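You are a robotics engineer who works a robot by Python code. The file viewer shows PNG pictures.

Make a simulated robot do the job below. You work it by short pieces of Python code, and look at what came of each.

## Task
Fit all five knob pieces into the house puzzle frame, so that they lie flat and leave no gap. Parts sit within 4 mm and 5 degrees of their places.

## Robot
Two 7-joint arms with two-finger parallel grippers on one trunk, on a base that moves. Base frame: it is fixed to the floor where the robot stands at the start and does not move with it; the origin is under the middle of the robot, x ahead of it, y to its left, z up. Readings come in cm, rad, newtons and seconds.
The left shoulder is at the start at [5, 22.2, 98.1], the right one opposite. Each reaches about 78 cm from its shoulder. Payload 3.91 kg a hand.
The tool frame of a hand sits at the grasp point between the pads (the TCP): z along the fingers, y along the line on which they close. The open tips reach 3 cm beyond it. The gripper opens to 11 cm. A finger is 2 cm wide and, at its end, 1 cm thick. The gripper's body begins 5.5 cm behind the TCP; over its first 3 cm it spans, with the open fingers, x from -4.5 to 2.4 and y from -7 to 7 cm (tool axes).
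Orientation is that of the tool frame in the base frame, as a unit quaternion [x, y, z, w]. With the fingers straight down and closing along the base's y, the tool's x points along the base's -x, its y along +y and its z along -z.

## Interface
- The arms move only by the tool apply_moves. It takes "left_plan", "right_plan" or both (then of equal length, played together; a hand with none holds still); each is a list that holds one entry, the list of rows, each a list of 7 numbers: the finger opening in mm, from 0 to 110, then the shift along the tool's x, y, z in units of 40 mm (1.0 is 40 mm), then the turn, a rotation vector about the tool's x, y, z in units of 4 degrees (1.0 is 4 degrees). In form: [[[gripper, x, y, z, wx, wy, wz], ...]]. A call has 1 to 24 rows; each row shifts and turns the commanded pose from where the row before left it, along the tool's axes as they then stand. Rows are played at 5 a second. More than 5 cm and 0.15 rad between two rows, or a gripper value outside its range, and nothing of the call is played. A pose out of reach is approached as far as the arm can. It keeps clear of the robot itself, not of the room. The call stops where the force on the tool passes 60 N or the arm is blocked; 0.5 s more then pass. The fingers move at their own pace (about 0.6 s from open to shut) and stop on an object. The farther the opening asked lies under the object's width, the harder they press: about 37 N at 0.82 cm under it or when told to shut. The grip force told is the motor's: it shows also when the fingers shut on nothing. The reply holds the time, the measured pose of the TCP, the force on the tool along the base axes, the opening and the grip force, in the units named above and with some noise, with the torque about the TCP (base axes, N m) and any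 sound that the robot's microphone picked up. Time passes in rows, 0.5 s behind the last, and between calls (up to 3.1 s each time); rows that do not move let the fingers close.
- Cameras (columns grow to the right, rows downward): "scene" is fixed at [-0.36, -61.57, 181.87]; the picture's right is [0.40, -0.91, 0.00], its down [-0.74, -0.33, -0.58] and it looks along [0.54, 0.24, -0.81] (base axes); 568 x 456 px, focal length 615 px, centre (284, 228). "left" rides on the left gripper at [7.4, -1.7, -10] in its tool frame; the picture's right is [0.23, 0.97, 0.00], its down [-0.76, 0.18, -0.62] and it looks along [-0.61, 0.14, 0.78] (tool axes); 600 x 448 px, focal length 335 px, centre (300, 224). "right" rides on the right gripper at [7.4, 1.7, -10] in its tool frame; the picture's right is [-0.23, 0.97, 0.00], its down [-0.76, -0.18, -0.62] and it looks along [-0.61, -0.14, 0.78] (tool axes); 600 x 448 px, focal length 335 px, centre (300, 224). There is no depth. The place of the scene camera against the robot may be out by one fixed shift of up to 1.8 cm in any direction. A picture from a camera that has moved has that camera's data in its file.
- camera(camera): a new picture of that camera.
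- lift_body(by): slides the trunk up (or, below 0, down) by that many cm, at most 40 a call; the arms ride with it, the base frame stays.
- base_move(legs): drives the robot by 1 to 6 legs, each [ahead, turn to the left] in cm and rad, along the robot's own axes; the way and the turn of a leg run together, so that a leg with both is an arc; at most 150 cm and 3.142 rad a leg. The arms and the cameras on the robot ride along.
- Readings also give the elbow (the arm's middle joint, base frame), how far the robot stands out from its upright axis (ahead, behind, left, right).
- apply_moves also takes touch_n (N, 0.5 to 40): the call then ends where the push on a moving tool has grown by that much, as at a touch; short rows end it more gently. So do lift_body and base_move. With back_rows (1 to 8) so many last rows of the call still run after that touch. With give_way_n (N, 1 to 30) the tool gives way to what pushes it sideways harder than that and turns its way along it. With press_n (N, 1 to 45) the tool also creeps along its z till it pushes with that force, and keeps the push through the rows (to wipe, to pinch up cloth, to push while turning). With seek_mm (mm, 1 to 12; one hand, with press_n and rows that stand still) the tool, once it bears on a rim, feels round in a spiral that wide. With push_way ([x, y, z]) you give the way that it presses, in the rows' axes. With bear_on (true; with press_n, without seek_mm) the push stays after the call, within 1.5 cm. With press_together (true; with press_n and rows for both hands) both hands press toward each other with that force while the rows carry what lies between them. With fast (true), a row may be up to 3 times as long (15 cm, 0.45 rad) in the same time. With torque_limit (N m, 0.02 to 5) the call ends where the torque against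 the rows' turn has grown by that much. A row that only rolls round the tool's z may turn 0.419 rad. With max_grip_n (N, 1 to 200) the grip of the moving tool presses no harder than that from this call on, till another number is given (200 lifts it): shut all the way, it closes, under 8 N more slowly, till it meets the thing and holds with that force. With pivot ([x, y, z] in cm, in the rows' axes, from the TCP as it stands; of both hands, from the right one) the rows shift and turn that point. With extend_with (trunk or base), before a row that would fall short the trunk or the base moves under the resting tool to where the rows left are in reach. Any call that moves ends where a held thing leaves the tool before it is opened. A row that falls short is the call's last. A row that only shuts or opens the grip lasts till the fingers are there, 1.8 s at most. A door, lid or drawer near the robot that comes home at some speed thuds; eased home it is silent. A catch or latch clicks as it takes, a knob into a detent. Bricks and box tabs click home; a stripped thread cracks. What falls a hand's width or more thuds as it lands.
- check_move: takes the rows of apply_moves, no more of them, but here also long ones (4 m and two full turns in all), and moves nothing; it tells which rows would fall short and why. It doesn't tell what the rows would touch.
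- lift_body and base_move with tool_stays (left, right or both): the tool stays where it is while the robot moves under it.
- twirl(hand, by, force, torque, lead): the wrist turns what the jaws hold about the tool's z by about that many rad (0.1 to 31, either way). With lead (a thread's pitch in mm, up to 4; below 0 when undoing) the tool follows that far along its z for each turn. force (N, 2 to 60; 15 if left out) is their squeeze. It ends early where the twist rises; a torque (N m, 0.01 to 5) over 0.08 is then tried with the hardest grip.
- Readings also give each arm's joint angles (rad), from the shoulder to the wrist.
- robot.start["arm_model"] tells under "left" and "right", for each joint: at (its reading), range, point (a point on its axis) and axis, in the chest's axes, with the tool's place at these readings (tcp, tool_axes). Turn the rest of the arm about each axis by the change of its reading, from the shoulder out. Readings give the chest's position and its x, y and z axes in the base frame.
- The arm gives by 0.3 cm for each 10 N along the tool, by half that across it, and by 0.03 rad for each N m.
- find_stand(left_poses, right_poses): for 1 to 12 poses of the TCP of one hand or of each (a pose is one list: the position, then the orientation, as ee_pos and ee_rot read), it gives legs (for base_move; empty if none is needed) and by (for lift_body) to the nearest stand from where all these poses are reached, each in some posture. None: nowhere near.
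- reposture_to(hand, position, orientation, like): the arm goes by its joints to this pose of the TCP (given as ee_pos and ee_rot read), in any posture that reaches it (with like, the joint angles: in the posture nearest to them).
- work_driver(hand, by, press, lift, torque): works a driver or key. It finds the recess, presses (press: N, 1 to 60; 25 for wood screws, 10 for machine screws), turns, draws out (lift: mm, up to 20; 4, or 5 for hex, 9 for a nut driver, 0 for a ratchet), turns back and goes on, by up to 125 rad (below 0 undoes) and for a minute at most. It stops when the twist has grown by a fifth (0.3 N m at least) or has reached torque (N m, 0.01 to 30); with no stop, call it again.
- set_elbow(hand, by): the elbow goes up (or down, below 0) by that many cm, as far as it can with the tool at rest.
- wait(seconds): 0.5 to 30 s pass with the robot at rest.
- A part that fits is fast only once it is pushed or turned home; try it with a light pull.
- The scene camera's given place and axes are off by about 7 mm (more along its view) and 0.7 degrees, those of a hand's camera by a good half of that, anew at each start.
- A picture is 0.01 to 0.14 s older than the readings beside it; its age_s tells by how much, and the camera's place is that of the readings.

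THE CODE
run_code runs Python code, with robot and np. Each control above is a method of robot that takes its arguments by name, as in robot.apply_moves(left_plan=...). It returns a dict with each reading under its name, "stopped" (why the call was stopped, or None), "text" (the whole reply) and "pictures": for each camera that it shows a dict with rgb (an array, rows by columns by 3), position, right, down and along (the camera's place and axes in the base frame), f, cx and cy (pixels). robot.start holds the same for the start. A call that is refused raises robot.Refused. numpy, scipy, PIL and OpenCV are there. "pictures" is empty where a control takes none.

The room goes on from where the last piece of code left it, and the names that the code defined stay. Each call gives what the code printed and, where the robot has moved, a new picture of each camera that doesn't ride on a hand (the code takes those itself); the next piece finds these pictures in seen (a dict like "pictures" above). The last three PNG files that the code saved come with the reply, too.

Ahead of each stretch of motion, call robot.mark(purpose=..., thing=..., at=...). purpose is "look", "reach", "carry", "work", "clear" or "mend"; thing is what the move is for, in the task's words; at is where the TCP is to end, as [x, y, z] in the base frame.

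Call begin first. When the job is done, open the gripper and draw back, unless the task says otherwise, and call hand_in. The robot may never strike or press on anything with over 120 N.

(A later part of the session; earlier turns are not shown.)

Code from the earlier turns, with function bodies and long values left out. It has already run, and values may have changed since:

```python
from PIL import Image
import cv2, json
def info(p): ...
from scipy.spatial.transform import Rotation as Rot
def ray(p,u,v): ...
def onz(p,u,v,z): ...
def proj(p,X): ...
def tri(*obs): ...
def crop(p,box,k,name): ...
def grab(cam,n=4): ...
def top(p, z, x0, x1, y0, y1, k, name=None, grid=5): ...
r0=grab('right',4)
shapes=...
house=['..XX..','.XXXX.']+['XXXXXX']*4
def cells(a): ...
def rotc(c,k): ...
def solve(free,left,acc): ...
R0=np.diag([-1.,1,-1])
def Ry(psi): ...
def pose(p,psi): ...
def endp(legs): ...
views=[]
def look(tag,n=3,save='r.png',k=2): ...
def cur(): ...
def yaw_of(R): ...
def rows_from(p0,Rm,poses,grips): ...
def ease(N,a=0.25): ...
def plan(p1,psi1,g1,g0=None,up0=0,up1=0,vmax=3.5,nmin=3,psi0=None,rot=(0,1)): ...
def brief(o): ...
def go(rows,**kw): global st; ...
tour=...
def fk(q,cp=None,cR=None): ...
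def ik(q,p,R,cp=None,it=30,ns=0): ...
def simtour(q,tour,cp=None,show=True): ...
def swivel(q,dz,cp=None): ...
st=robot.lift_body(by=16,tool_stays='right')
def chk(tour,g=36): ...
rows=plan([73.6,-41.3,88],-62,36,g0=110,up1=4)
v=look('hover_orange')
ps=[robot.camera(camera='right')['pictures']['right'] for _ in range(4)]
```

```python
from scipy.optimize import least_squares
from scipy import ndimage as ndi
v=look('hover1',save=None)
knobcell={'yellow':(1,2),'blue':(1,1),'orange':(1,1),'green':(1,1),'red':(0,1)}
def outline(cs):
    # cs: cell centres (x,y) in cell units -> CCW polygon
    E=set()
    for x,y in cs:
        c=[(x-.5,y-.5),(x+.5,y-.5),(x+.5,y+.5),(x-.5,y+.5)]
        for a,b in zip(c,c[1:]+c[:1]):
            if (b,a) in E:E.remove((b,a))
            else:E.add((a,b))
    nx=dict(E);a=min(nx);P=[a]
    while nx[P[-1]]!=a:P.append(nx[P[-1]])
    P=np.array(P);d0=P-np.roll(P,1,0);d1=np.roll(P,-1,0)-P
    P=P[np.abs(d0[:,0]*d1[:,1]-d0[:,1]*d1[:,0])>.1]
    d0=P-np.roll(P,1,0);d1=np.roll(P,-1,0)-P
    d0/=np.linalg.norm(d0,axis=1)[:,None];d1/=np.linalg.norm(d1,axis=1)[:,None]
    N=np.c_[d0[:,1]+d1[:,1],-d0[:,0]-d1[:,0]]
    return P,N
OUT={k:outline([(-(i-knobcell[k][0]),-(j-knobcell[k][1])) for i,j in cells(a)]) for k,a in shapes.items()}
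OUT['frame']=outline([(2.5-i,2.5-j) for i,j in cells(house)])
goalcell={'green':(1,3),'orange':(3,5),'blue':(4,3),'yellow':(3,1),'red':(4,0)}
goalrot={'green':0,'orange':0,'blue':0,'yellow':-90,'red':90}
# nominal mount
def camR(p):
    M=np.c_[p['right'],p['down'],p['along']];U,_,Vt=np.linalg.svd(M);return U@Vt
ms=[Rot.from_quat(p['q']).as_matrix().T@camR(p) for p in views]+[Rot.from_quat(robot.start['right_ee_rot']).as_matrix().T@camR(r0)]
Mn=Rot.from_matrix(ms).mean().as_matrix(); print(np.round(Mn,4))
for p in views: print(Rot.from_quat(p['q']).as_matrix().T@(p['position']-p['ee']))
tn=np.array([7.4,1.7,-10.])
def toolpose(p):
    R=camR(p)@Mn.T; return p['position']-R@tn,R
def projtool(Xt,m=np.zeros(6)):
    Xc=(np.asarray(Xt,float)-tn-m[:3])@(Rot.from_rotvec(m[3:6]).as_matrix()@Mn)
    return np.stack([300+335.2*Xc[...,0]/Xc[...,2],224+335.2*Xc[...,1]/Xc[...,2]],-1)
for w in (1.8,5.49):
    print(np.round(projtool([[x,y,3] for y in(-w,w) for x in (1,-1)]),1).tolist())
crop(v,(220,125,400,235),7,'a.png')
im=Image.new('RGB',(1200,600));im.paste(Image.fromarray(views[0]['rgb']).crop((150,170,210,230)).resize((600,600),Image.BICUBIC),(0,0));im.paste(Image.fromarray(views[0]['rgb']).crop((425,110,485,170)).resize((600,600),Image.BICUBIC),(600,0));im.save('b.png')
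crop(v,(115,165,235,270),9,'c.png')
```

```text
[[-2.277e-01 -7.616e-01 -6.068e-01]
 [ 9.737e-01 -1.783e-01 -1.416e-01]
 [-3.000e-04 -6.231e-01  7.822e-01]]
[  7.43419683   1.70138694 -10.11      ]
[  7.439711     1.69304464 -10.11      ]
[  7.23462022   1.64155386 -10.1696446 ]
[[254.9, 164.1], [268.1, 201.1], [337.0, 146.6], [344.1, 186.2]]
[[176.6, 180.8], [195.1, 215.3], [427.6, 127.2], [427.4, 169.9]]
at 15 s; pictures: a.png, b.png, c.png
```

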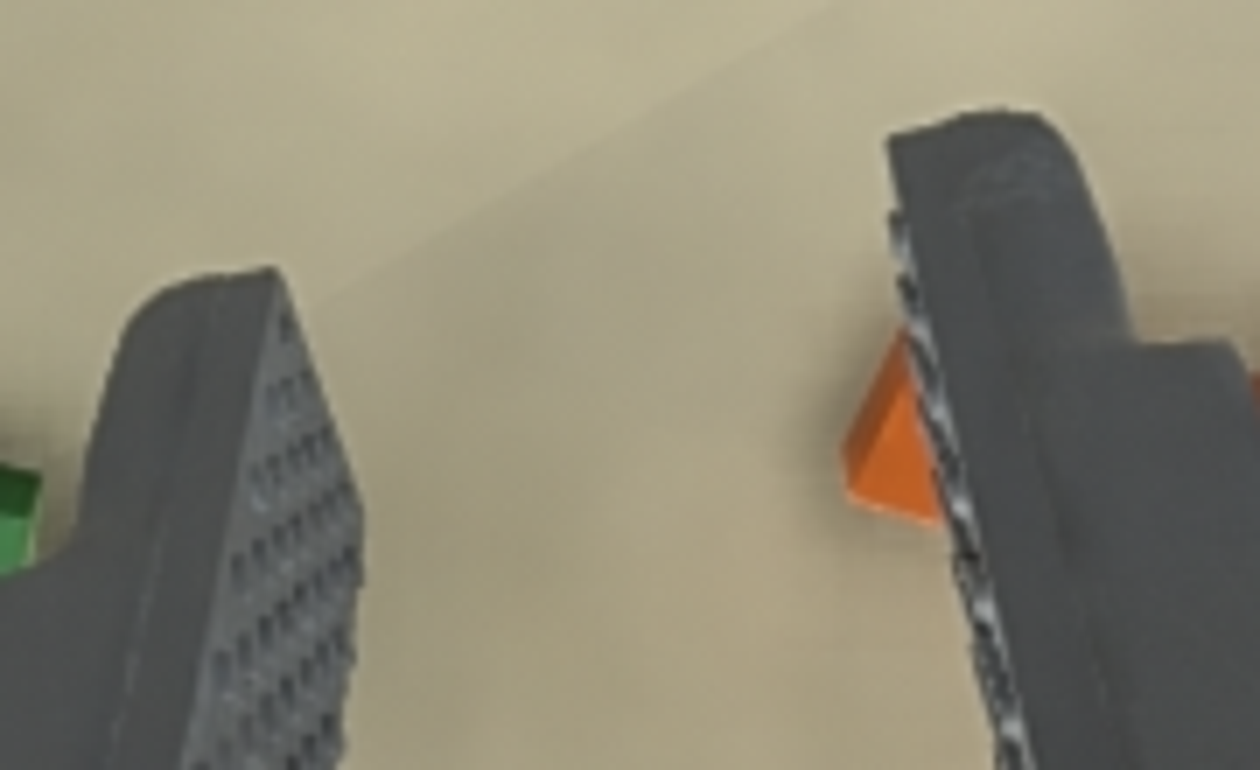

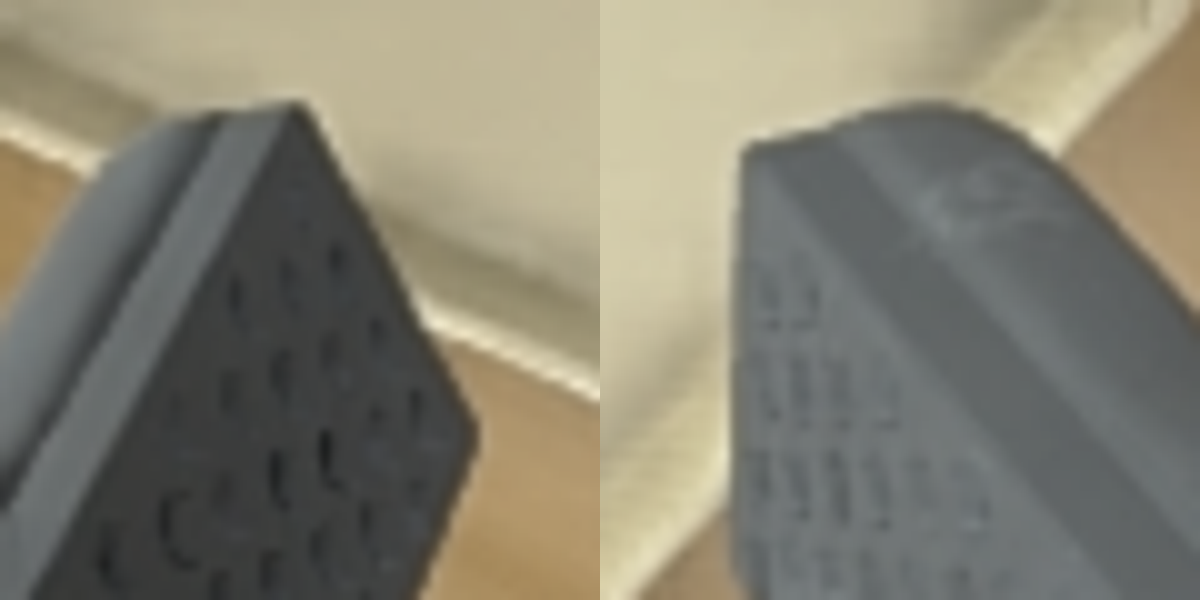

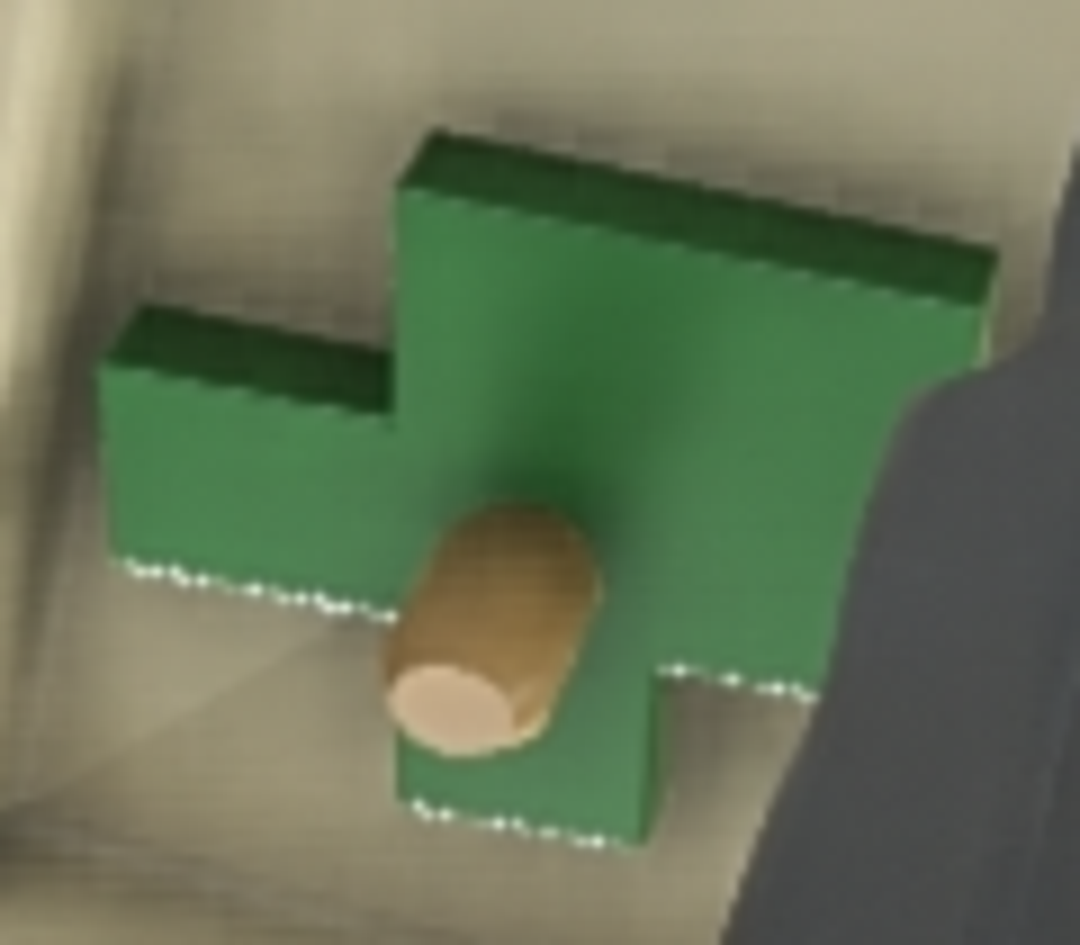

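```python
PAR={};PRI={}
def setp(k,val,sig):
    PAR[k]=np.atleast_1d(np.array(val,float));PRI[k]=(PAR[k].copy(),np.broadcast_to(np.array(sig,float),PAR[k].shape).copy())
setp('m',np.zeros(6),[.3,.3,.3,.006,.006,.006]); setp('intr',[0,0],[.004,.004])
setp('c',2.25,.2);setp('g',.05,.1);setp('gf',.05,.1);setp('th',.7,.3);setp('dep',.6,.3);setp('ztray',78.3,2);setp('zframe',78.8,2)
setp('fing',[.95,3.0,.08],[.1,.05,.1])
FOBS=[(10.98,1,-1,179.9,180.0),(10.98,-1,-1,198.2,212.7),(10.98,1,1,439.3,124.7),(10.98,-1,1,438.0,167.5),(3.6,1,-1,259.3,163.0),(3.6,-1,-1,272.0,197.8),(3.6,1,1,346.8,144.5)]
OBJ={}   # instance -> (shape, kind)
def addobj(key,shape,kind,val):
    OBJ[key]=(shape,kind)
    setp(key,val,[3,3,30] if len(val)==3 else [1,1,30,1,.05,.05])
VW={}
def addview(p,objs):
    p['objs']=list(objs);p['tp']=toolpose(p);VW[p['tag']]=p;p['E']={}
    p['f32']=p['rgb'].astype(np.float32)
    if 'v_'+p['tag'] not in PAR: setp('v_'+p['tag'],np.zeros(6),[.04,.04,.04,.001,.001,.001])
def ptool(Xt,P):
    m=P['m'];Xc=(Xt-tn-m[:3])@(Rot.from_rotvec(m[3:6]).as_matrix()@Mn)
    xy=Xc[...,:2]/np.maximum(Xc[...,2:],.5);r2=(xy**2).sum(-1,keepdims=True)
    return np.array([300,224])+335.2*(1+P['intr'][0])*xy*(1+P['intr'][1]*np.minimum(r2,2))
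def vpose(p,P):
    d=P['v_'+p['tag']];return p['tp'][0]+d[:3],Rot.from_rotvec(d[3:]).as_matrix()@p['tp'][1]
def Rz(a): a=np.radians(a);return np.array([[np.cos(a),-np.sin(a),0],[np.sin(a),np.cos(a),0],[0,0,1]])
def obj2tool(key,p,P):
    sh,kind=OBJ[key];o=P[key]
    if kind=='hand':   # x,y in tool, angle rel. hand yaw, z of top in tool, tilts
        return R0@Rot.from_rotvec([o[4],o[5],0]).as_matrix()@Rz(o[2]),np.array([o[0],o[1],o[3]])
    z={'tray':P['ztray'][0],'frame':P['zframe'][0],'placed':P['zframe'][0]+P['proud'][0]}[kind]
    t,R=vpose(p,P);return R.T@Rz(o[2]),R.T@(np.array([o[0],o[1],z])-t)
setp('proud',0,.3)
def poly(sh,P):
    V,N=OUT[sh];return V*P['c'][0]+N*(P['gf'][0] if sh=='frame' else -P['g'][0])
def verts(key,p,P):
    sh=OBJ[key][0];V=poly(sh,P);R,t=obj2tool(key,p,P);h=P['dep'][0] if sh=='frame' else P['th'][0]
    X=np.stack([np.c_[V,np.zeros(len(V))],np.c_[V,-h*np.ones(len(V))]])
    return ptool(X@R.T+t,P)
def hullfill(mask,uv): cv2.fillConvexPoly(mask,cv2.convexHull(np.round(np.clip(uv-.5,-3000,3000)).astype(np.int32)),1)
def occl(p,P):
    mk=np.zeros((448,600),np.uint8)
    cv2.fillPoly(mk,[np.array([[0,400],[47,329],[168,309],[172,296],[222,292],[225,300],[388,277],[392,265],[442,261],[446,267],[590,246],[600,250],[600,448],[0,448]])],1)
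    w=p['w']/2
    for sg in(-1,1):
        hullfill(mk,ptool(np.array([[x,sg*y,z] for x in(-1,1.02) for y in(w,w+1.05) for z in(3,-3)]),P))
        hullfill(mk,ptool(np.array([[x,sg*y,z] for (x0,y1,z) in((1.1,1.5,1.3),(1.25,1.8,-3.5)) for x in(-x0,x0) for y in(w,w+y1)]),P))
    a=np.linspace(0,2*np.pi,16)
    for k in p['objs']:
        if OBJ[k][0]=='frame':continue
        R,t=obj2tool(k,p,P);hullfill(mk,ptool(np.array([[.72*np.cos(x),.72*np.sin(x),z] for x in a for z in(0,2.05)])@R.T+t,P))
    return cv2.dilate(mk,np.ones((7,7),np.uint8))
def solid(key,p,P):
    mk=np.zeros((448,600),np.uint8);U=verts(key,p,P);nV=U.shape[1]
    cv2.fillPoly(mk,[np.round(np.clip(U[0]-.5,-3000,3000)).astype(np.int32)],1)
    for i in range(nV):hullfill(mk,U[:,[i,(i+1)%nV]].reshape(-1,2))
    return mk
def inpoly(V,q): return np.array([cv2.pointPolygonTest(V.astype(np.float32),(float(x),float(y)),True) for x,y in q])
def detect(p,key,win,P=None):
    P=P or PAR;sh,kind=OBJ[key];U=verts(key,p,P);V=poly(sh,P);nV=len(V);R,t=obj2tool(key,p,P)
    cam=R.T@(tn+P['m'][:3]-t);mk=occl(p,P);h=P['dep'][0] if sh=='frame' else P['th'][0]
    mkb=mk.copy()
    for k in p['objs']:
        if k!=key and OBJ[k][1]=='hand':
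            sm=cv2.dilate(solid(k,p,P),np.ones((9,9),np.uint8));mk|=sm;mkb|=sm
        if k!=key and OBJ[k][1]=='placed' and kind!='hand':
            mkb|=cv2.dilate(solid(k,p,P),np.ones((7,7),np.uint8))
            if p.get('skipadj',True): mk|=cv2.dilate(solid(k,p,P),np.ones((7,7),np.uint8))
    out=[]
    for i in range(nV):
        j=(i+1)%nV;d=V[j]-V[i];no=np.array([d[1],-d[0]]);facing=(cam[:2]-V[i])@no>0
        if sh=='frame':facing=not facing
        for lev in(0,1):
            if lev==1 and not facing:continue
            a,b=U[lev,i],U[lev,j];L=np.linalg.norm(b-a)
            if L<9 or L>900:continue
            tv=(b-a)/L;nv=np.array([tv[1],-tv[0]])
            sep=abs(((U[1-lev,i]+U[1-lev,j])/2-a)@nv) if facing else 99
            if sep<3.0 and (sep>1.0 or lev==0):continue
            ww=min(win,max(1.5,sep*.5)) if sep>=3 else win
            fr=np.linspace(3.5/L,1-3.5/L,max(2,int((L-7)/3)))
            Xl=np.c_[V[i]+fr[:,None]*d,-h*lev*np.ones(len(fr))];q=ptool(Xl@R.T+t,P)
            ok=(q[:,0]>5)&(q[:,0]<595)&(q[:,1]>5)&(q[:,1]<443)
            qi=np.clip(q.astype(int),0,[599,447]);ok&=(mkb if lev else mk)[qi[:,1],qi[:,0]]==0
            if lev==1 and sep>=3:
                dd=inpoly(U[0],q);ok&=(dd>2) if sh=='frame' else (dd<-2)
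            if lev==1 and kind=='placed':
                fk_=[k for k in p['objs'] if OBJ[k][0]=='frame']
                if fk_: ok&=inpoly(verts(fk_[0],p,P)[0],q)>2
            if not ok.any():continue
            q=q[ok];ss=np.arange(-ww-1.5,ww+1.51,.25)
            G=q[:,None,None,:]+ss[None,:,None,None]*nv+np.array([-1.5,-.5,.5,1.5])[None,None,:,None]*tv-.5
            prof=np.stack([ndi.map_coordinates(p['f32'][...,ch],[G[...,1],G[...,0]],order=1,mode='nearest').mean(2) for ch in range(3)],-1)
            gr=ndi.gaussian_filter1d(prof,2.5,axis=1,order=1)*4
            lum=gr.mean(-1,keepdims=True);mag=np.sqrt(((gr-lum)**2).sum(-1)*2+3*lum[...,0]**2)
            for qq,mg in zip(q,mag):
                pk=[k for k in range(5,len(ss)-5) if mg[k]>=mg[k-1] and mg[k]>mg[k+1] and mg[k]>7]
                if not pk:continue
                k=max(pk,key=lambda k:mg[k]*np.exp(-.5*(ss[k]/ww)**2))
                off=ss[k]+.25*.5*(mg[k-1]-mg[k+1])/(mg[k-1]-2*mg[k]+mg[k+1])
                out.append([lev,i,j,*(qq+off*nv)])
    p['E'][key]=np.array(out).reshape(-1,5)
def eres(p,key,P):
    E=p['E'].get(key)
    if E is None or not len(E):return np.zeros(0)
    U=verts(key,p,P);I=E[:,:3].astype(int);a=U[I[:,0],I[:,1]];b=U[I[:,0],I[:,2]];d=b-a;e=E[:,3:]-a
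    return (d[:,1]*e[:,0]-d[:,0]*e[:,1])/np.linalg.norm(d,axis=1)
EXTRA=[]
def fit(keys,tags,wins=(2.5,),only=None,sig=.8):
    for win in wins:
        pairs=[(VW[t],k) for t in tags for k in VW[t]['objs'] if only is None or k in only]
        if win:
            for p,k in pairs:detect(p,k,win)
        sz=np.cumsum([0]+[len(PAR[k]) for k in keys]);sc=max(.5,(win or 2)/4)
        def unpack(x):
            P=dict(PAR)
            for i,k in enumerate(keys):P[k]=x[sz[i]:sz[i+1]]*PRI[k][1]+PRI[k][0]
            return P
        def res(x):
            P=unpack(x);r=np.concatenate([eres(p,k,P) for p,k in pairs]);r=np.sign(r)*sc*np.sqrt(np.log1p((r/sc)**2))/sig
            fg=P['fing'];F=np.array(FOBS);fr=(ptool(np.c_[F[:,1]*fg[0],F[:,2]*(F[:,0]/2+fg[2]),fg[1]*np.ones(len(F))],P)-F[:,3:]).ravel()/.5
            return np.concatenate([r,x,fr]+[np.atleast_1d(f(P)) for f in EXTRA])
        x0=np.concatenate([(PAR[k]-PRI[k][0])/PRI[k][1] for k in keys])
        so=least_squares(res,x0,max_nfev=15,x_scale='jac');PAR.update(unpack(so.x))
    sd=np.sqrt(np.diag(np.linalg.inv(so.jac.T@so.jac)))
    return {k:sd[sz[i]:sz[i+1]]*PRI[k][1] for i,k in enumerate(keys)}
def report(sd,tags=()):
    for k in sd:print(k,np.round(PAR[k],4).tolist(),'+-',np.round(sd[k],3).tolist() if not k.startswith('v_') else '')
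    for t in tags:print(t,{k:(len(r),round(float(np.median(np.abs(r))),2)) for k in VW[t]['objs'] for r in [eres(VW[t],k,PAR)] if len(r)})
def overlay(tag,name,box=(0,0,600,340),k=2):
    p=VW[tag];im=np.array(Image.fromarray(p['rgb']).crop(box).resize(((box[2]-box[0])*k,(box[3]-box[1])*k),Image.BICUBIC))
    for key in p['objs']:
        U=(np.clip(verts(key,p,PAR),-2000,2000)-box[:2])*k-.5
        cv2.polylines(im,[np.round(U[0]*16).astype(np.int32)],True,(255,0,255),1,cv2.LINE_AA,4)
        for e in p['E'].get(key,[]):cv2.circle(im,tuple(np.round((e[3:]-box[:2])*k-.5).astype(int).tolist()),1,(0,255,255) if e[0] else (255,255,255),-1)
    Image.fromarray(im).save(name)
addobj('orange0','orange','tray',[73.7,-41.45,-4]);addobj('orange','orange','tray',[83.3,-45.3,-4]);addobj('blue','blue','tray',[79.2,-33.0,9.5])
addobj('yellow','yellow','tray',[84.9,-24.8,0]);addobj('red','red','tray',[85.0,-53.6,-42]);addobj('green','green','tray',[66.3,-51.8,1])
vd={p['tag']:p for p in views}
addview(vd['arrive'],['orange0','blue','yellow','red']);addview(vd['hover1'],['orange','blue','green'])
PAR['ztray'][0]=78.5
sd=fit(['orange0','blue','yellow','red','c','th'],['arrive'],(5,3,2));report(sd,['arrive'])
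b0=PAR['blue'].copy();PAR['blue']=np.array([79.75,-33.15,9.]);PAR['orange']=np.array([83.5,-45.3,-3.5]);PAR['green']=np.array([66.5,-51.8,0.5])
sd=fit(['orange','blue','green'],['hover1'],(6,3,2));report(sd,['hover1'])
overlay('arrive','a.png');overlay('hover1','b.png')
```

```text
orange0 [73.5808, -41.4961, -4.7096] +- [0.03, 0.014, 0.279]
blue [79.0383, -33.0494, 9.6605] +- [0.03, 0.02, 0.513]
yellow [84.7242, -24.7663, -1.5647] +- [0.061, 0.057, 0.993]
red [84.9726, -53.5144, -41.9585] +- [0.017, 0.021, 0.254]
c [2.2422] +- [0.007]
th [0.7461] +- [0.037]
arrive {'orange0': (59, 0.17), 'blue': (37, 0.05), 'yellow': (12, 0.11), 'red': (99, 0.09)}
orange [83.5392, -45.2202, -2.6251] +- [0.02, 0.013, 0.389]
blue [79.6778, -33.2661, 9.763] +- [0.012, 0.007, 0.208]
green [66.4607, -51.7533, 0.565] +- [0.028, 0.014, 0.452]
hover1 {'orange': (78, 0.47), 'blue': (74, 0.16), 'green': (64, 0.3)}
at 15 s; pictures: a.png, b.png
```

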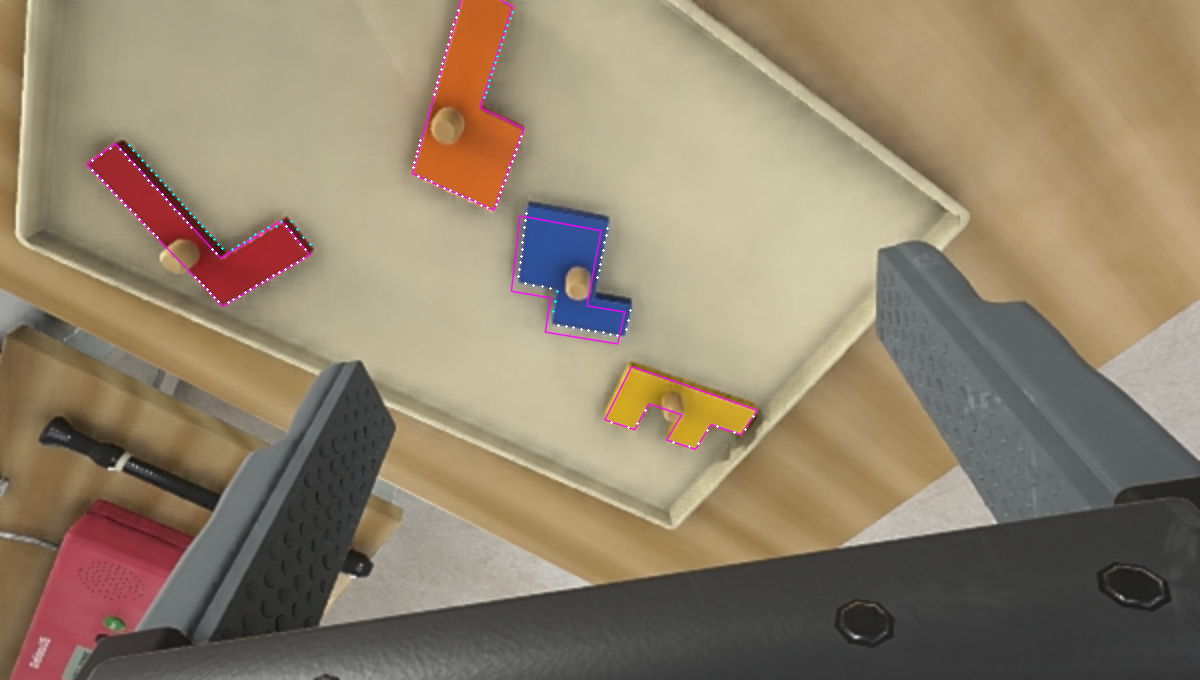

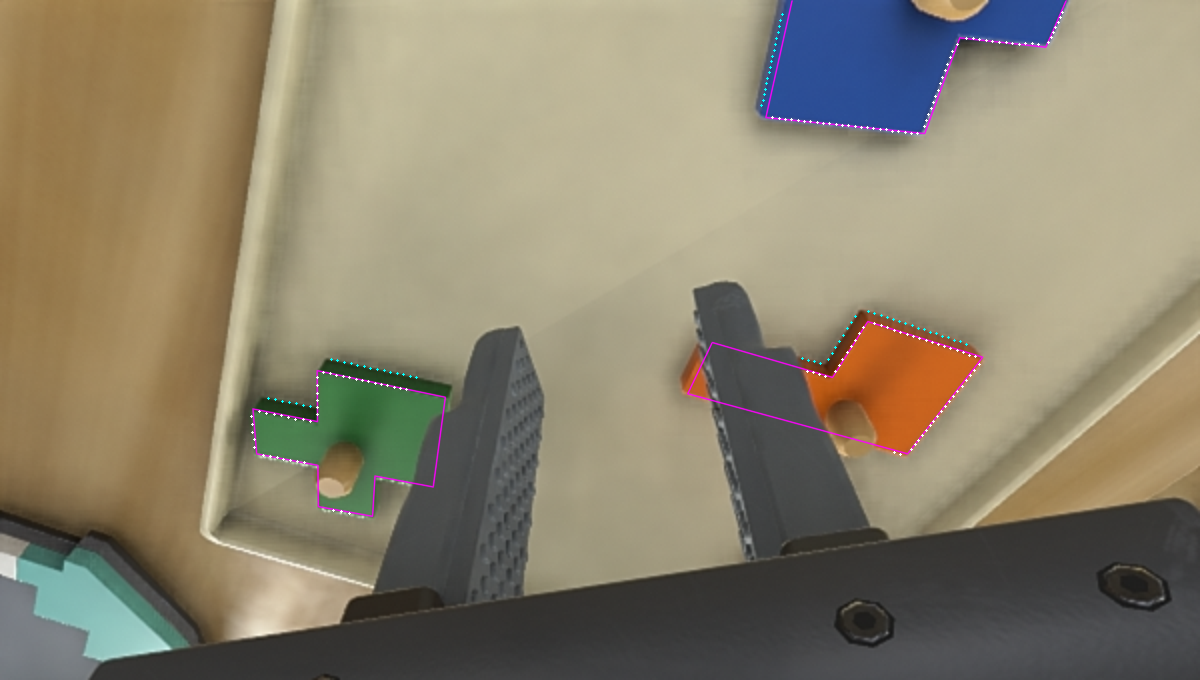

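```python
addview(vd['lifted'],['orange0','blue','yellow','red'])
for k in VW['lifted']['objs']:
    Pq=dict(PAR);Pq['blue']=b0;detect(VW['lifted'],k,2.5,Pq)
G=['m','fing','intr','c','g','th','ztray']
tags=['arrive','lifted','hover1']
sd=fit(G+['orange0','orange','blue','yellow','red','green']+['v_'+t for t in tags],tags,(0,3,2,1.5));report(sd,tags)
overlay('arrive','a.png');overlay('hover1','b.png',(100,0,560,280),3)
```

```text
m [-0.0922, -0.2381, 0.1215, 0.0064, -0.0012, -0.0] +- [0.059, 0.039, 0.082, 0.002, 0.002, 0.002]
fing [0.9572, 2.997, 0.0963] +- [0.01, 0.049, 0.018]
intr [-0.002, -0.0014] +- [0.003, 0.003]
c [2.2086] +- [0.018]
g [0.0593] +- [0.007]
th [0.7688] +- [0.017]
ztray [79.2141] +- [0.189]
orange0 [73.6806, -41.7536, -4.7898] +- [0.055, 0.062, 0.245]
orange [82.7512, -45.0503, -3.41] +- [0.101, 0.101, 0.301]
blue [79.0263, -33.4784, 9.3057] +- [0.077, 0.043, 0.217]
yellow [84.616, -25.3941, -0.8554] +- [0.117, 0.08, 0.318]
red [84.9147, -53.5885, -41.8881] +- [0.119, 0.144, 0.228]
green [66.4051, -51.4052, 0.4539] +- [0.076, 0.156, 0.405]
v_arrive [-0.0096, -0.0038, -0.0044, -0.0002, 0.0001, -0.0001] +- 
v_lifted [-0.0108, -0.0111, -0.0077, -0.0001, 0.0002, -0.0001] +- 
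v_hover1 [0.0206, 0.015, 0.0117, -0.0002, -0.0003, 0.0] +- 
arrive {'orange0': (58, 0.18), 'blue': (43, 0.07), 'yellow': (49, 0.12), 'red': (99, 0.07)}
lifted {'orange0': (58, 0.22), 'blue': (44, 0.08), 'yellow': (48, 0.08), 'red': (99, 0.07)}
hover1 {'orange': (80, 0.18), 'blue': (94, 0.11), 'green': (68, 0.19)}
at 15 s; pictures: a.png, b.png
```

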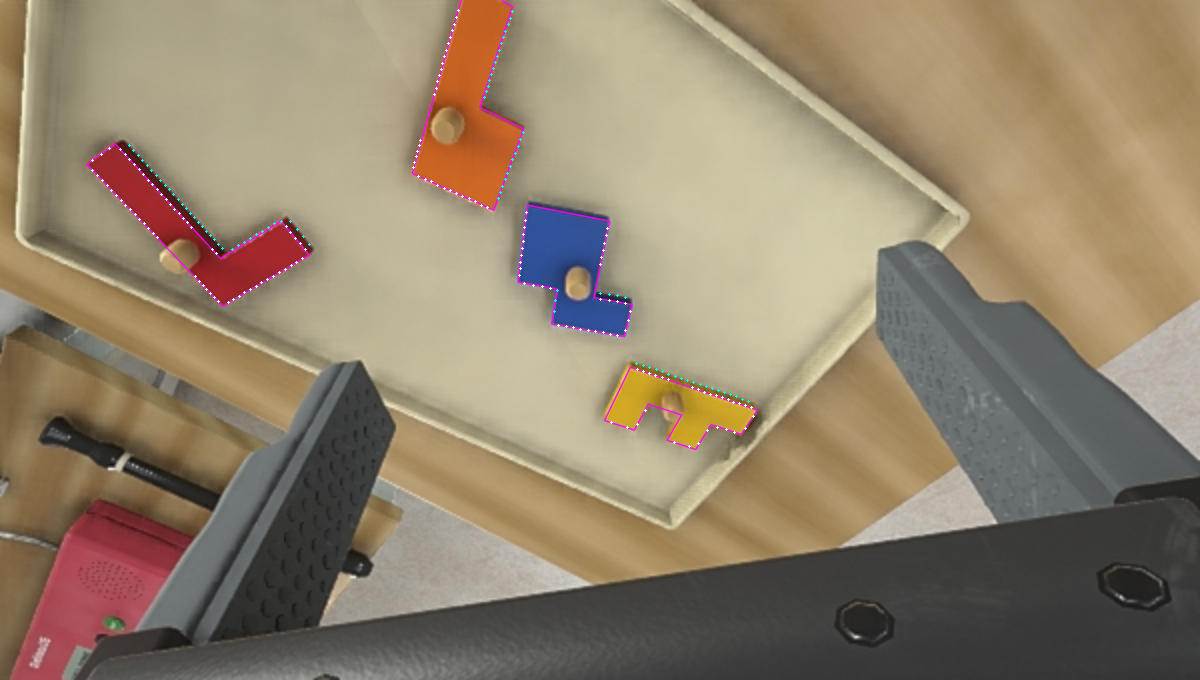

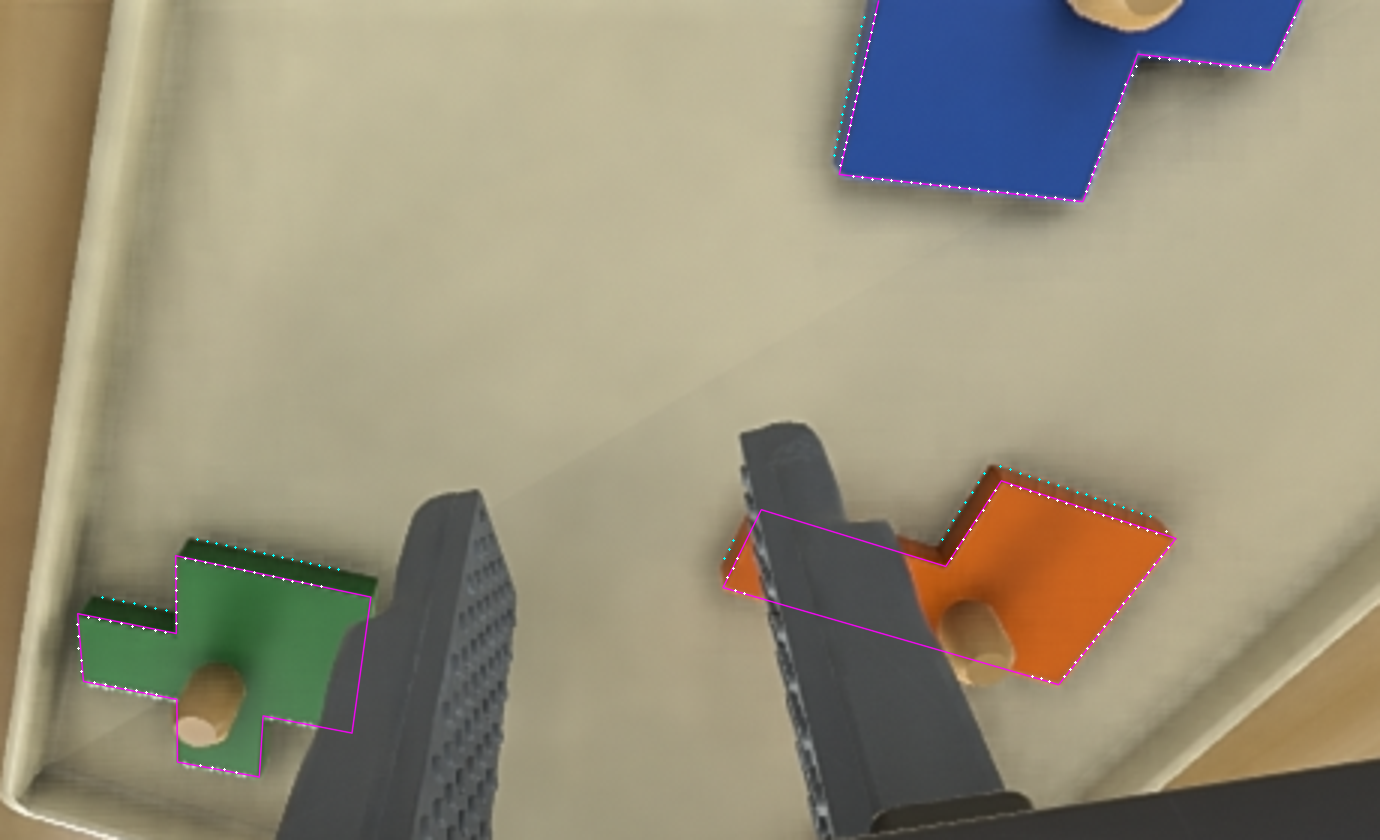

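```python
def knobview(tag,key,rad=.65,hh=2.0,half=22,k=9):
    p=VW[tag];R,t=obj2tool(key,p,PAR);c=ptool(np.array([0,0,1.])@R.T+t,PAR).astype(int)
    box=(c[0]-half,c[1]-half,c[0]+half,c[1]+half)
    im=np.array(Image.fromarray(p['rgb']).crop(box).resize((2*half*k,)*2,Image.BICUBIC));a=np.linspace(0,2*np.pi,24)
    for z,rr,col in((0,rad,(255,255,255)),(hh,rad*.7,(255,0,255))):
        U=(ptool(np.c_[rr*np.cos(a),rr*np.sin(a),z+0*a]@R.T+t,PAR)-box[:2])*k-.5
        for u in U:cv2.circle(im,tuple(np.round(u).astype(int).tolist()),1,col,-1)
    return im
Image.fromarray(np.vstack([np.hstack([knobview('hover1','green'),knobview('hover1','orange'),knobview('arrive','orange0')]),np.hstack([knobview('arrive',k) for k in('red','blue','yellow')])])).save('a.png')
```

```text
at 15 s; pictures: a.png
```

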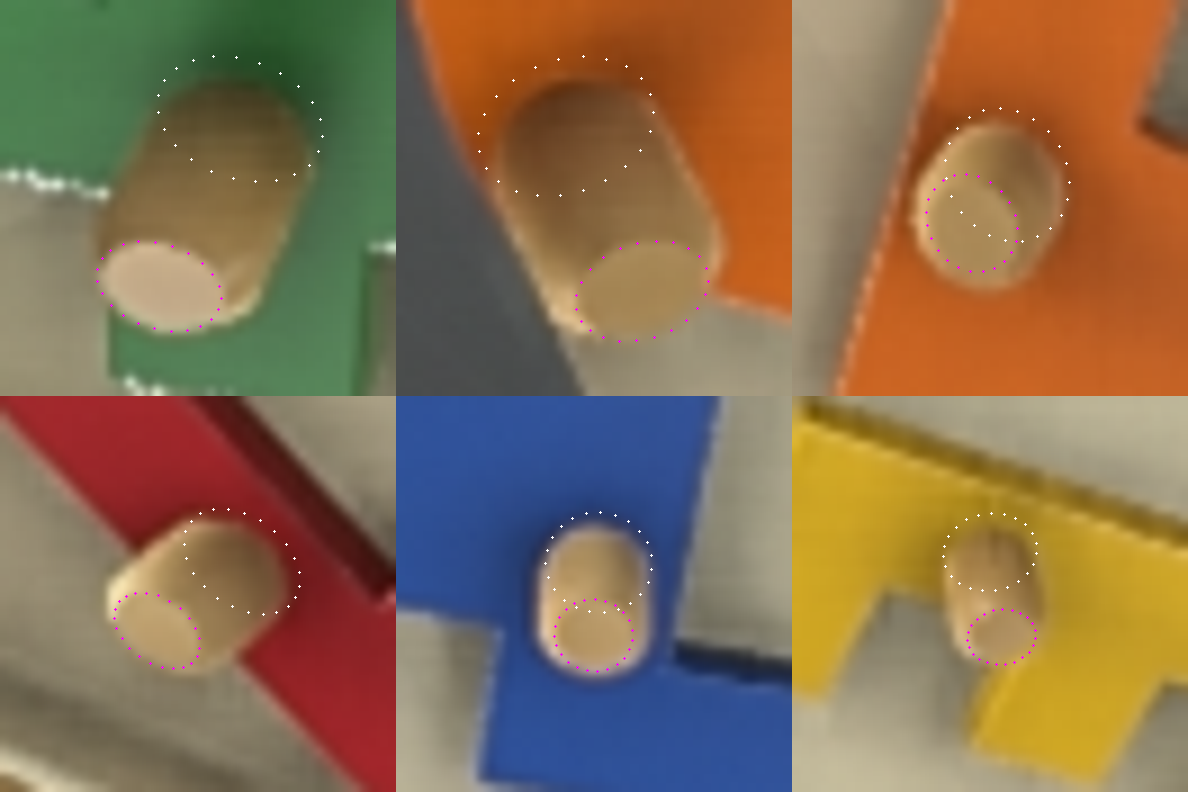

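```python
o=PAR['orange'];tgt=[o[0],o[1],85.4]
robot.mark(purpose='reach',thing='orange knob piece',at=[float(o[0]),float(o[1]),82.7])
go(plan(tgt,-66,32,g0=36,up1=2.5,vmax=2.6))
v=look('hover2',n=2,save=None);addview(v,['orange','green','red','blue'])
print(np.round(v['tp'][0],3),yaw_of(v['tp'][1]),v['tp'][1][:,2])
overlay('hover2','a.png')
```

```text
t 16.1 stopped None pos [82.67, -44.95, 85.57] yaw -66.17 z-axis [0.0039 0.0023] F [0.0, 1.9, -0.8] M [0.03, 0.02, -0.01] w 3.3 gf 0.1 
  j [0.541, 1.543, -0.829, 1.349, -1.529, 1.281, -1.613] elbow [56.29, -53.28, 112.64] chest [21.41, -14.07, 113.8]
  >> right joints allow a turn about the tool's z of: [4.538, -1.396]
[ 82.816 -45.043  85.639] -66.10284198063435 [ 0.00322688  0.00215451 -0.99999247]
at 16 s; pictures: scene, a.png
```

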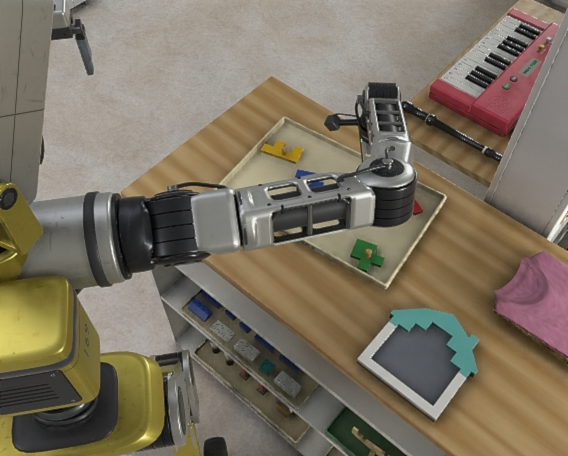

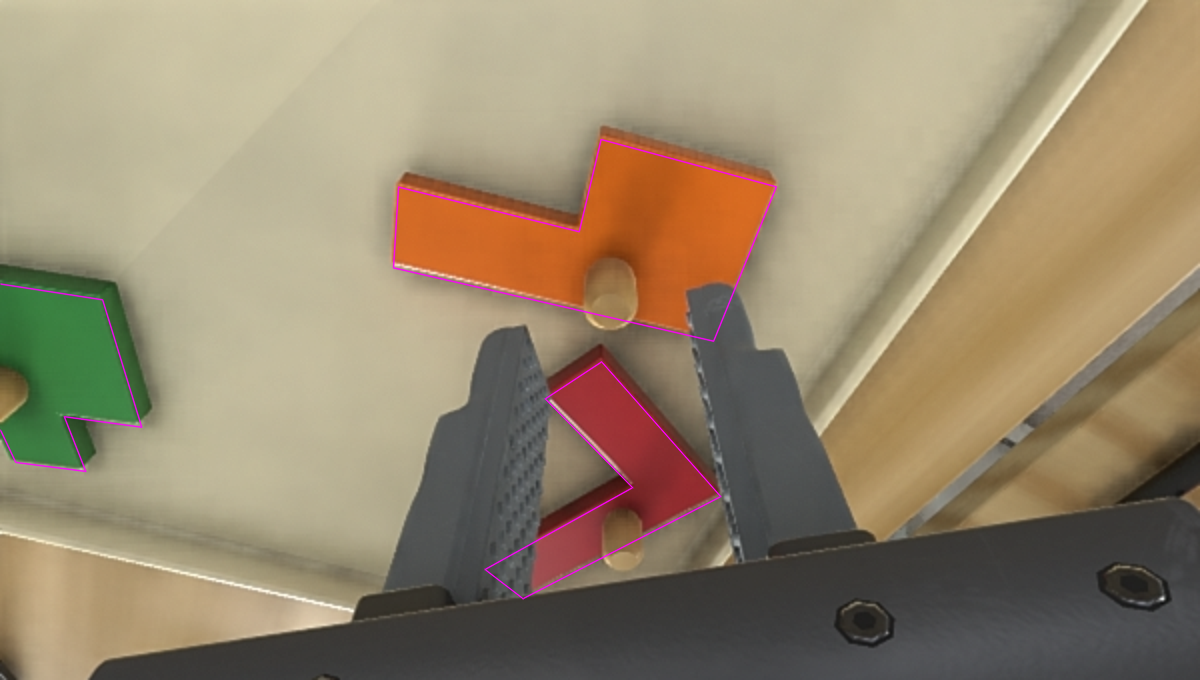

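```python
tags=['arrive','lifted','hover1','hover2']
sd=fit(G+['orange0','orange','blue','yellow','red','green']+['v_'+t for t in tags],tags,(3,2,1.5));report(sd,tags)
print('knob in tool',obj2tool('orange',v,PAR)[1])
def cur():
    return toolpose(robot.camera(camera='right')['pictures']['right'])
print(cur())
for p in views: print(p['tag'],np.round(toolpose(p)[0]-p['ee'],3))
```

```text
m [-0.0273, -0.2897, 0.105, 0.0035, -0.0042, -0.002] +- [0.049, 0.029, 0.076, 0.001, 0.002, 0.002]
fing [0.9604, 2.9973, 0.1012] +- [0.01, 0.049, 0.016]
intr [-0.0006, -0.0014] +- [0.003, 0.002]
c [2.1912] +- [0.009]
g [0.0525] +- [0.005]
th [0.7957] +- [0.011]
ztray [79.3914] +- [0.104]
orange0 [73.6658, -41.6456, -4.6231] +- [0.034, 0.035, 0.226]
orange [82.7142, -44.9249, -3.3592] +- [0.039, 0.047, 0.14]
blue [78.9855, -33.4137, 9.334] +- [0.037, 0.032, 0.202]
yellow [84.5551, -25.329, -0.8423] +- [0.058, 0.064, 0.328]
red [84.84, -53.3729, -41.8997] +- [0.049, 0.073, 0.178]
green [66.5094, -51.214, 0.3961] +- [0.055, 0.071, 0.222]
v_arrive [-0.01, -0.0095, -0.0082, -0.0003, 0.0001, -0.0] +- 
v_lifted [-0.011, -0.0165, -0.0116, -0.0002, 0.0002, -0.0] +- 
v_hover1 [0.0257, 0.0657, 0.0125, 0.0003, -0.0006, -0.0003] +- 
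v_hover2 [-0.0045, -0.0396, 0.0068, -0.0006, 0.0001, 0.0005] +- 
arrive {'orange0': (59, 0.15), 'blue': (43, 0.11), 'yellow': (46, 0.19), 'red': (99, 0.18)}
lifted {'orange0': (59, 0.18), 'blue': (43, 0.09), 'yellow': (47, 0.14), 'red': (98, 0.18)}
hover1 {'orange': (79, 0.14), 'blue': (93, 0.18), 'green': (67, 0.12)}
hover2 {'orange': (168, 0.2), 'green': (99, 0.08), 'red': (118, 0.27)}
knob in tool [ 0.18244504 -0.04657188  6.25398254]
(array([ 82.81572404, -45.04273602,  85.63867273]), array([[-4.05096149e-01,  9.14268395e-01,  3.22688072e-03],
       [ 9.14273849e-01,  4.05090961e-01,  2.15450965e-03],
       [ 6.62619870e-04,  3.82303622e-03, -9.99992473e-01]]))
arrive [-0.027 -0.02   0.111]
lifted [-0.027 -0.027  0.112]
hover1 [ 0.044 -0.153  0.158]
hover2 [ 0.146 -0.093  0.069]
at 16 s; pictures: none, as the robot has not moved
```

```python
def grasp(key,v,psi,depth=3.4,g=32):
    p0,Rm=cur();k=p0+Rm@obj2tool(key,v,PAR)[1];tgt=k+[0,0,depth]
    rows=plan(tgt,psi,26,g0=g,up1=1.3,vmax=1.2,nmin=4)+[[26,0,0,0,0,0,0],[0,0,0,0,0,0,0]]
    go(rows,max_grip_n=28)
grasp('orange',v,-66)
v=look('grip_o',n=2,save=None);addview(v,['orange','green','red'])
print(np.round(v['tp'][0],3),yaw_of(v['tp'][1]),v['tp'][1][:,2])
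overlay('grip_o','a.png')
```

```text
t 17.9 stopped None pos [82.51, -44.89, 82.69] yaw -66.17 z-axis [0.0028 0.0006] F [0.7, -0.2, 0.0] M [0.02, 0.05, 0.02] w 1.17 gf 25.5 
  j [0.508, 1.504, -0.853, 1.325, -1.545, 1.216, -1.611] elbow [56.51, -52.94, 111.53] chest [21.4, -14.07, 113.8]
  >> right_mean force: [-0.22, -0.03, -0.02]
  >> right joints allow a turn about the tool's z of: [4.538, -1.396]
[ 82.604 -44.877  82.722] -66.23369218566509 [ 3.78126311e-03 -9.14918742e-04 -9.99992432e-01]
at 18 s; pictures: scene, a.png
```

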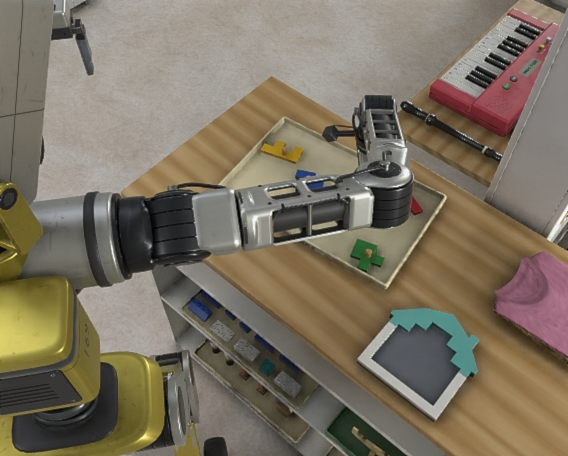

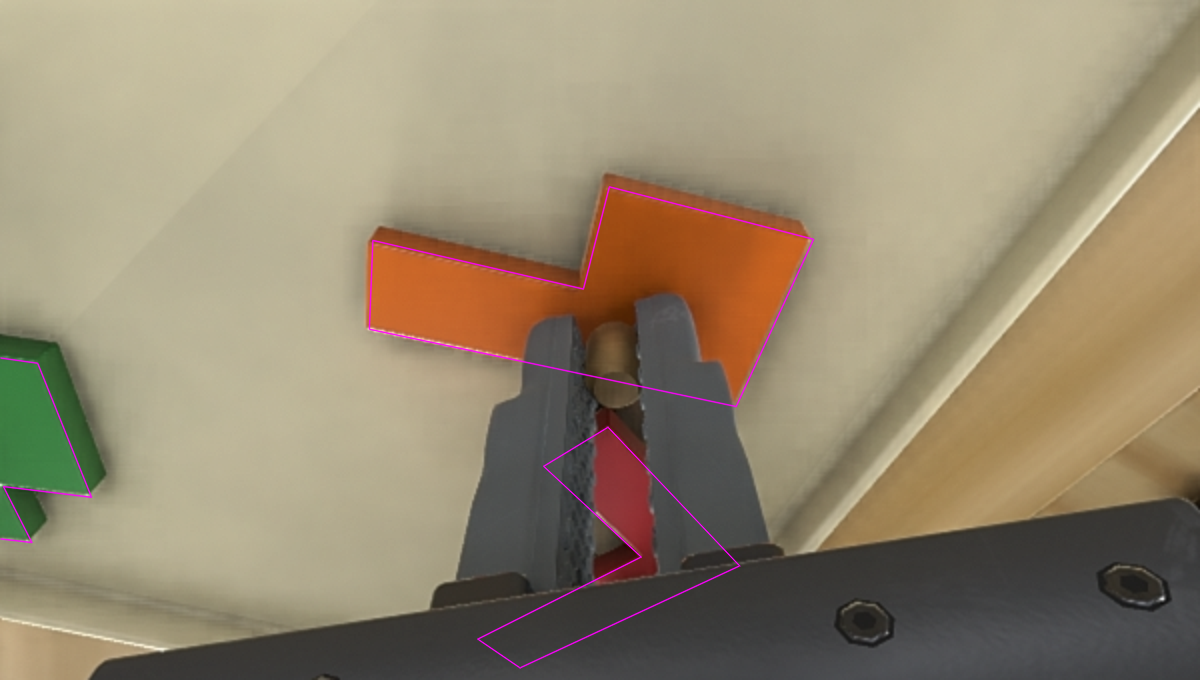

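```python
def inhand(name,key,v,newkey=None):
    R,t=obj2tool(key,v,PAR);A=R0.T@R;hk=newkey or name+'_h'
    addobj(hk,name,'hand',[t[0],t[1],np.degrees(np.arctan2(A[1,0],A[0,0])),t[2],0,0]);PRI[hk][1][4:]=.02
    v['objs']=[hk if k==key else k for k in v['objs']]
    sd=fit([hk],[v['tag']],(5,3,2),only=[hk]);report(sd,[v['tag']]);return hk
v['objs']=['orange','green'];hk=inhand('orange','orange',v)
r0['tag']='start';r0['w']=10.98
addobj('frame','frame','frame',[50.5,-66.3,-17.2]);PAR['zframe'][0]=79.4
addview(r0,['frame'])
# hand-picked corners for a first guess
V=poly('frame',PAR);print(np.round(V,1).tolist())
def fpt(P,x,y,p):R,t=obj2tool('frame',p,P);return ptool(R@np.array([x*P['c'][0],y*P['c'][0],0])+t,P)
cor=[(-3,3,80+862/6,170+296/6),(-3,-3,80+235/6,170+259/6),(1,3,80+887/6,170+578/6),(2,2,80+801/6,170+635/6),(3,1,80+721/6,170+690/6)]
def rr(x):
    P=dict(PAR);P['frame']=x[:3];P['zframe']=x[3:]
    return np.concatenate([fpt(P,a,b,r0)-[u,w] for a,b,u,w in cor])
so=least_squares(rr,[50.5,-66.3,-17.2,79.4]);print(so.x,np.round(so.fun,1));PAR['frame']=so.x[:3];PAR['zframe']=so.x[3:]
VW['hover1']['objs']=['orange','blue','green','frame']
sd=fit(['frame','zframe','dep','gf'],['start'],(2,1.5));report(sd,['start'])
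overlay('start','a.png',(80,170,300,320),5);overlay('hover1','b.png',(0,240,140,400),6)
```

```text
orange_h [-0.0049, -0.0022, 63.7304, 3.3022, 0.0237, 0.0241] +- [0.013, 0.013, 0.284, 0.025, 0.012, 0.008]
grip_o {'orange_h': (184, 0.12)}
[[-6.6, -6.6], [2.2, -6.6], [2.2, -4.4], [4.4, -4.4], [4.4, -2.2], [6.6, -2.2], [6.6, 2.2], [4.4, 2.2], [4.4, 4.4], [2.2, 4.4], [2.2, 6.6], [-6.6, 6.6]]
[ 50.42677447 -67.05899364 -17.28036874  79.91201838] [-0.3 -0.2  0.2 -0.3 -0.3  0.3  0.1  0.2  0.3  0. ]
frame [50.3439, -66.9566, -17.1874] +- [0.324, 0.274, 0.383]
zframe [80.0472] +- [0.405]
dep [0.7318] +- [0.08]
gf [0.0256] +- [0.07]
start {'frame': (40, 0.09)}
at 18 s; pictures: a.png, b.png
```

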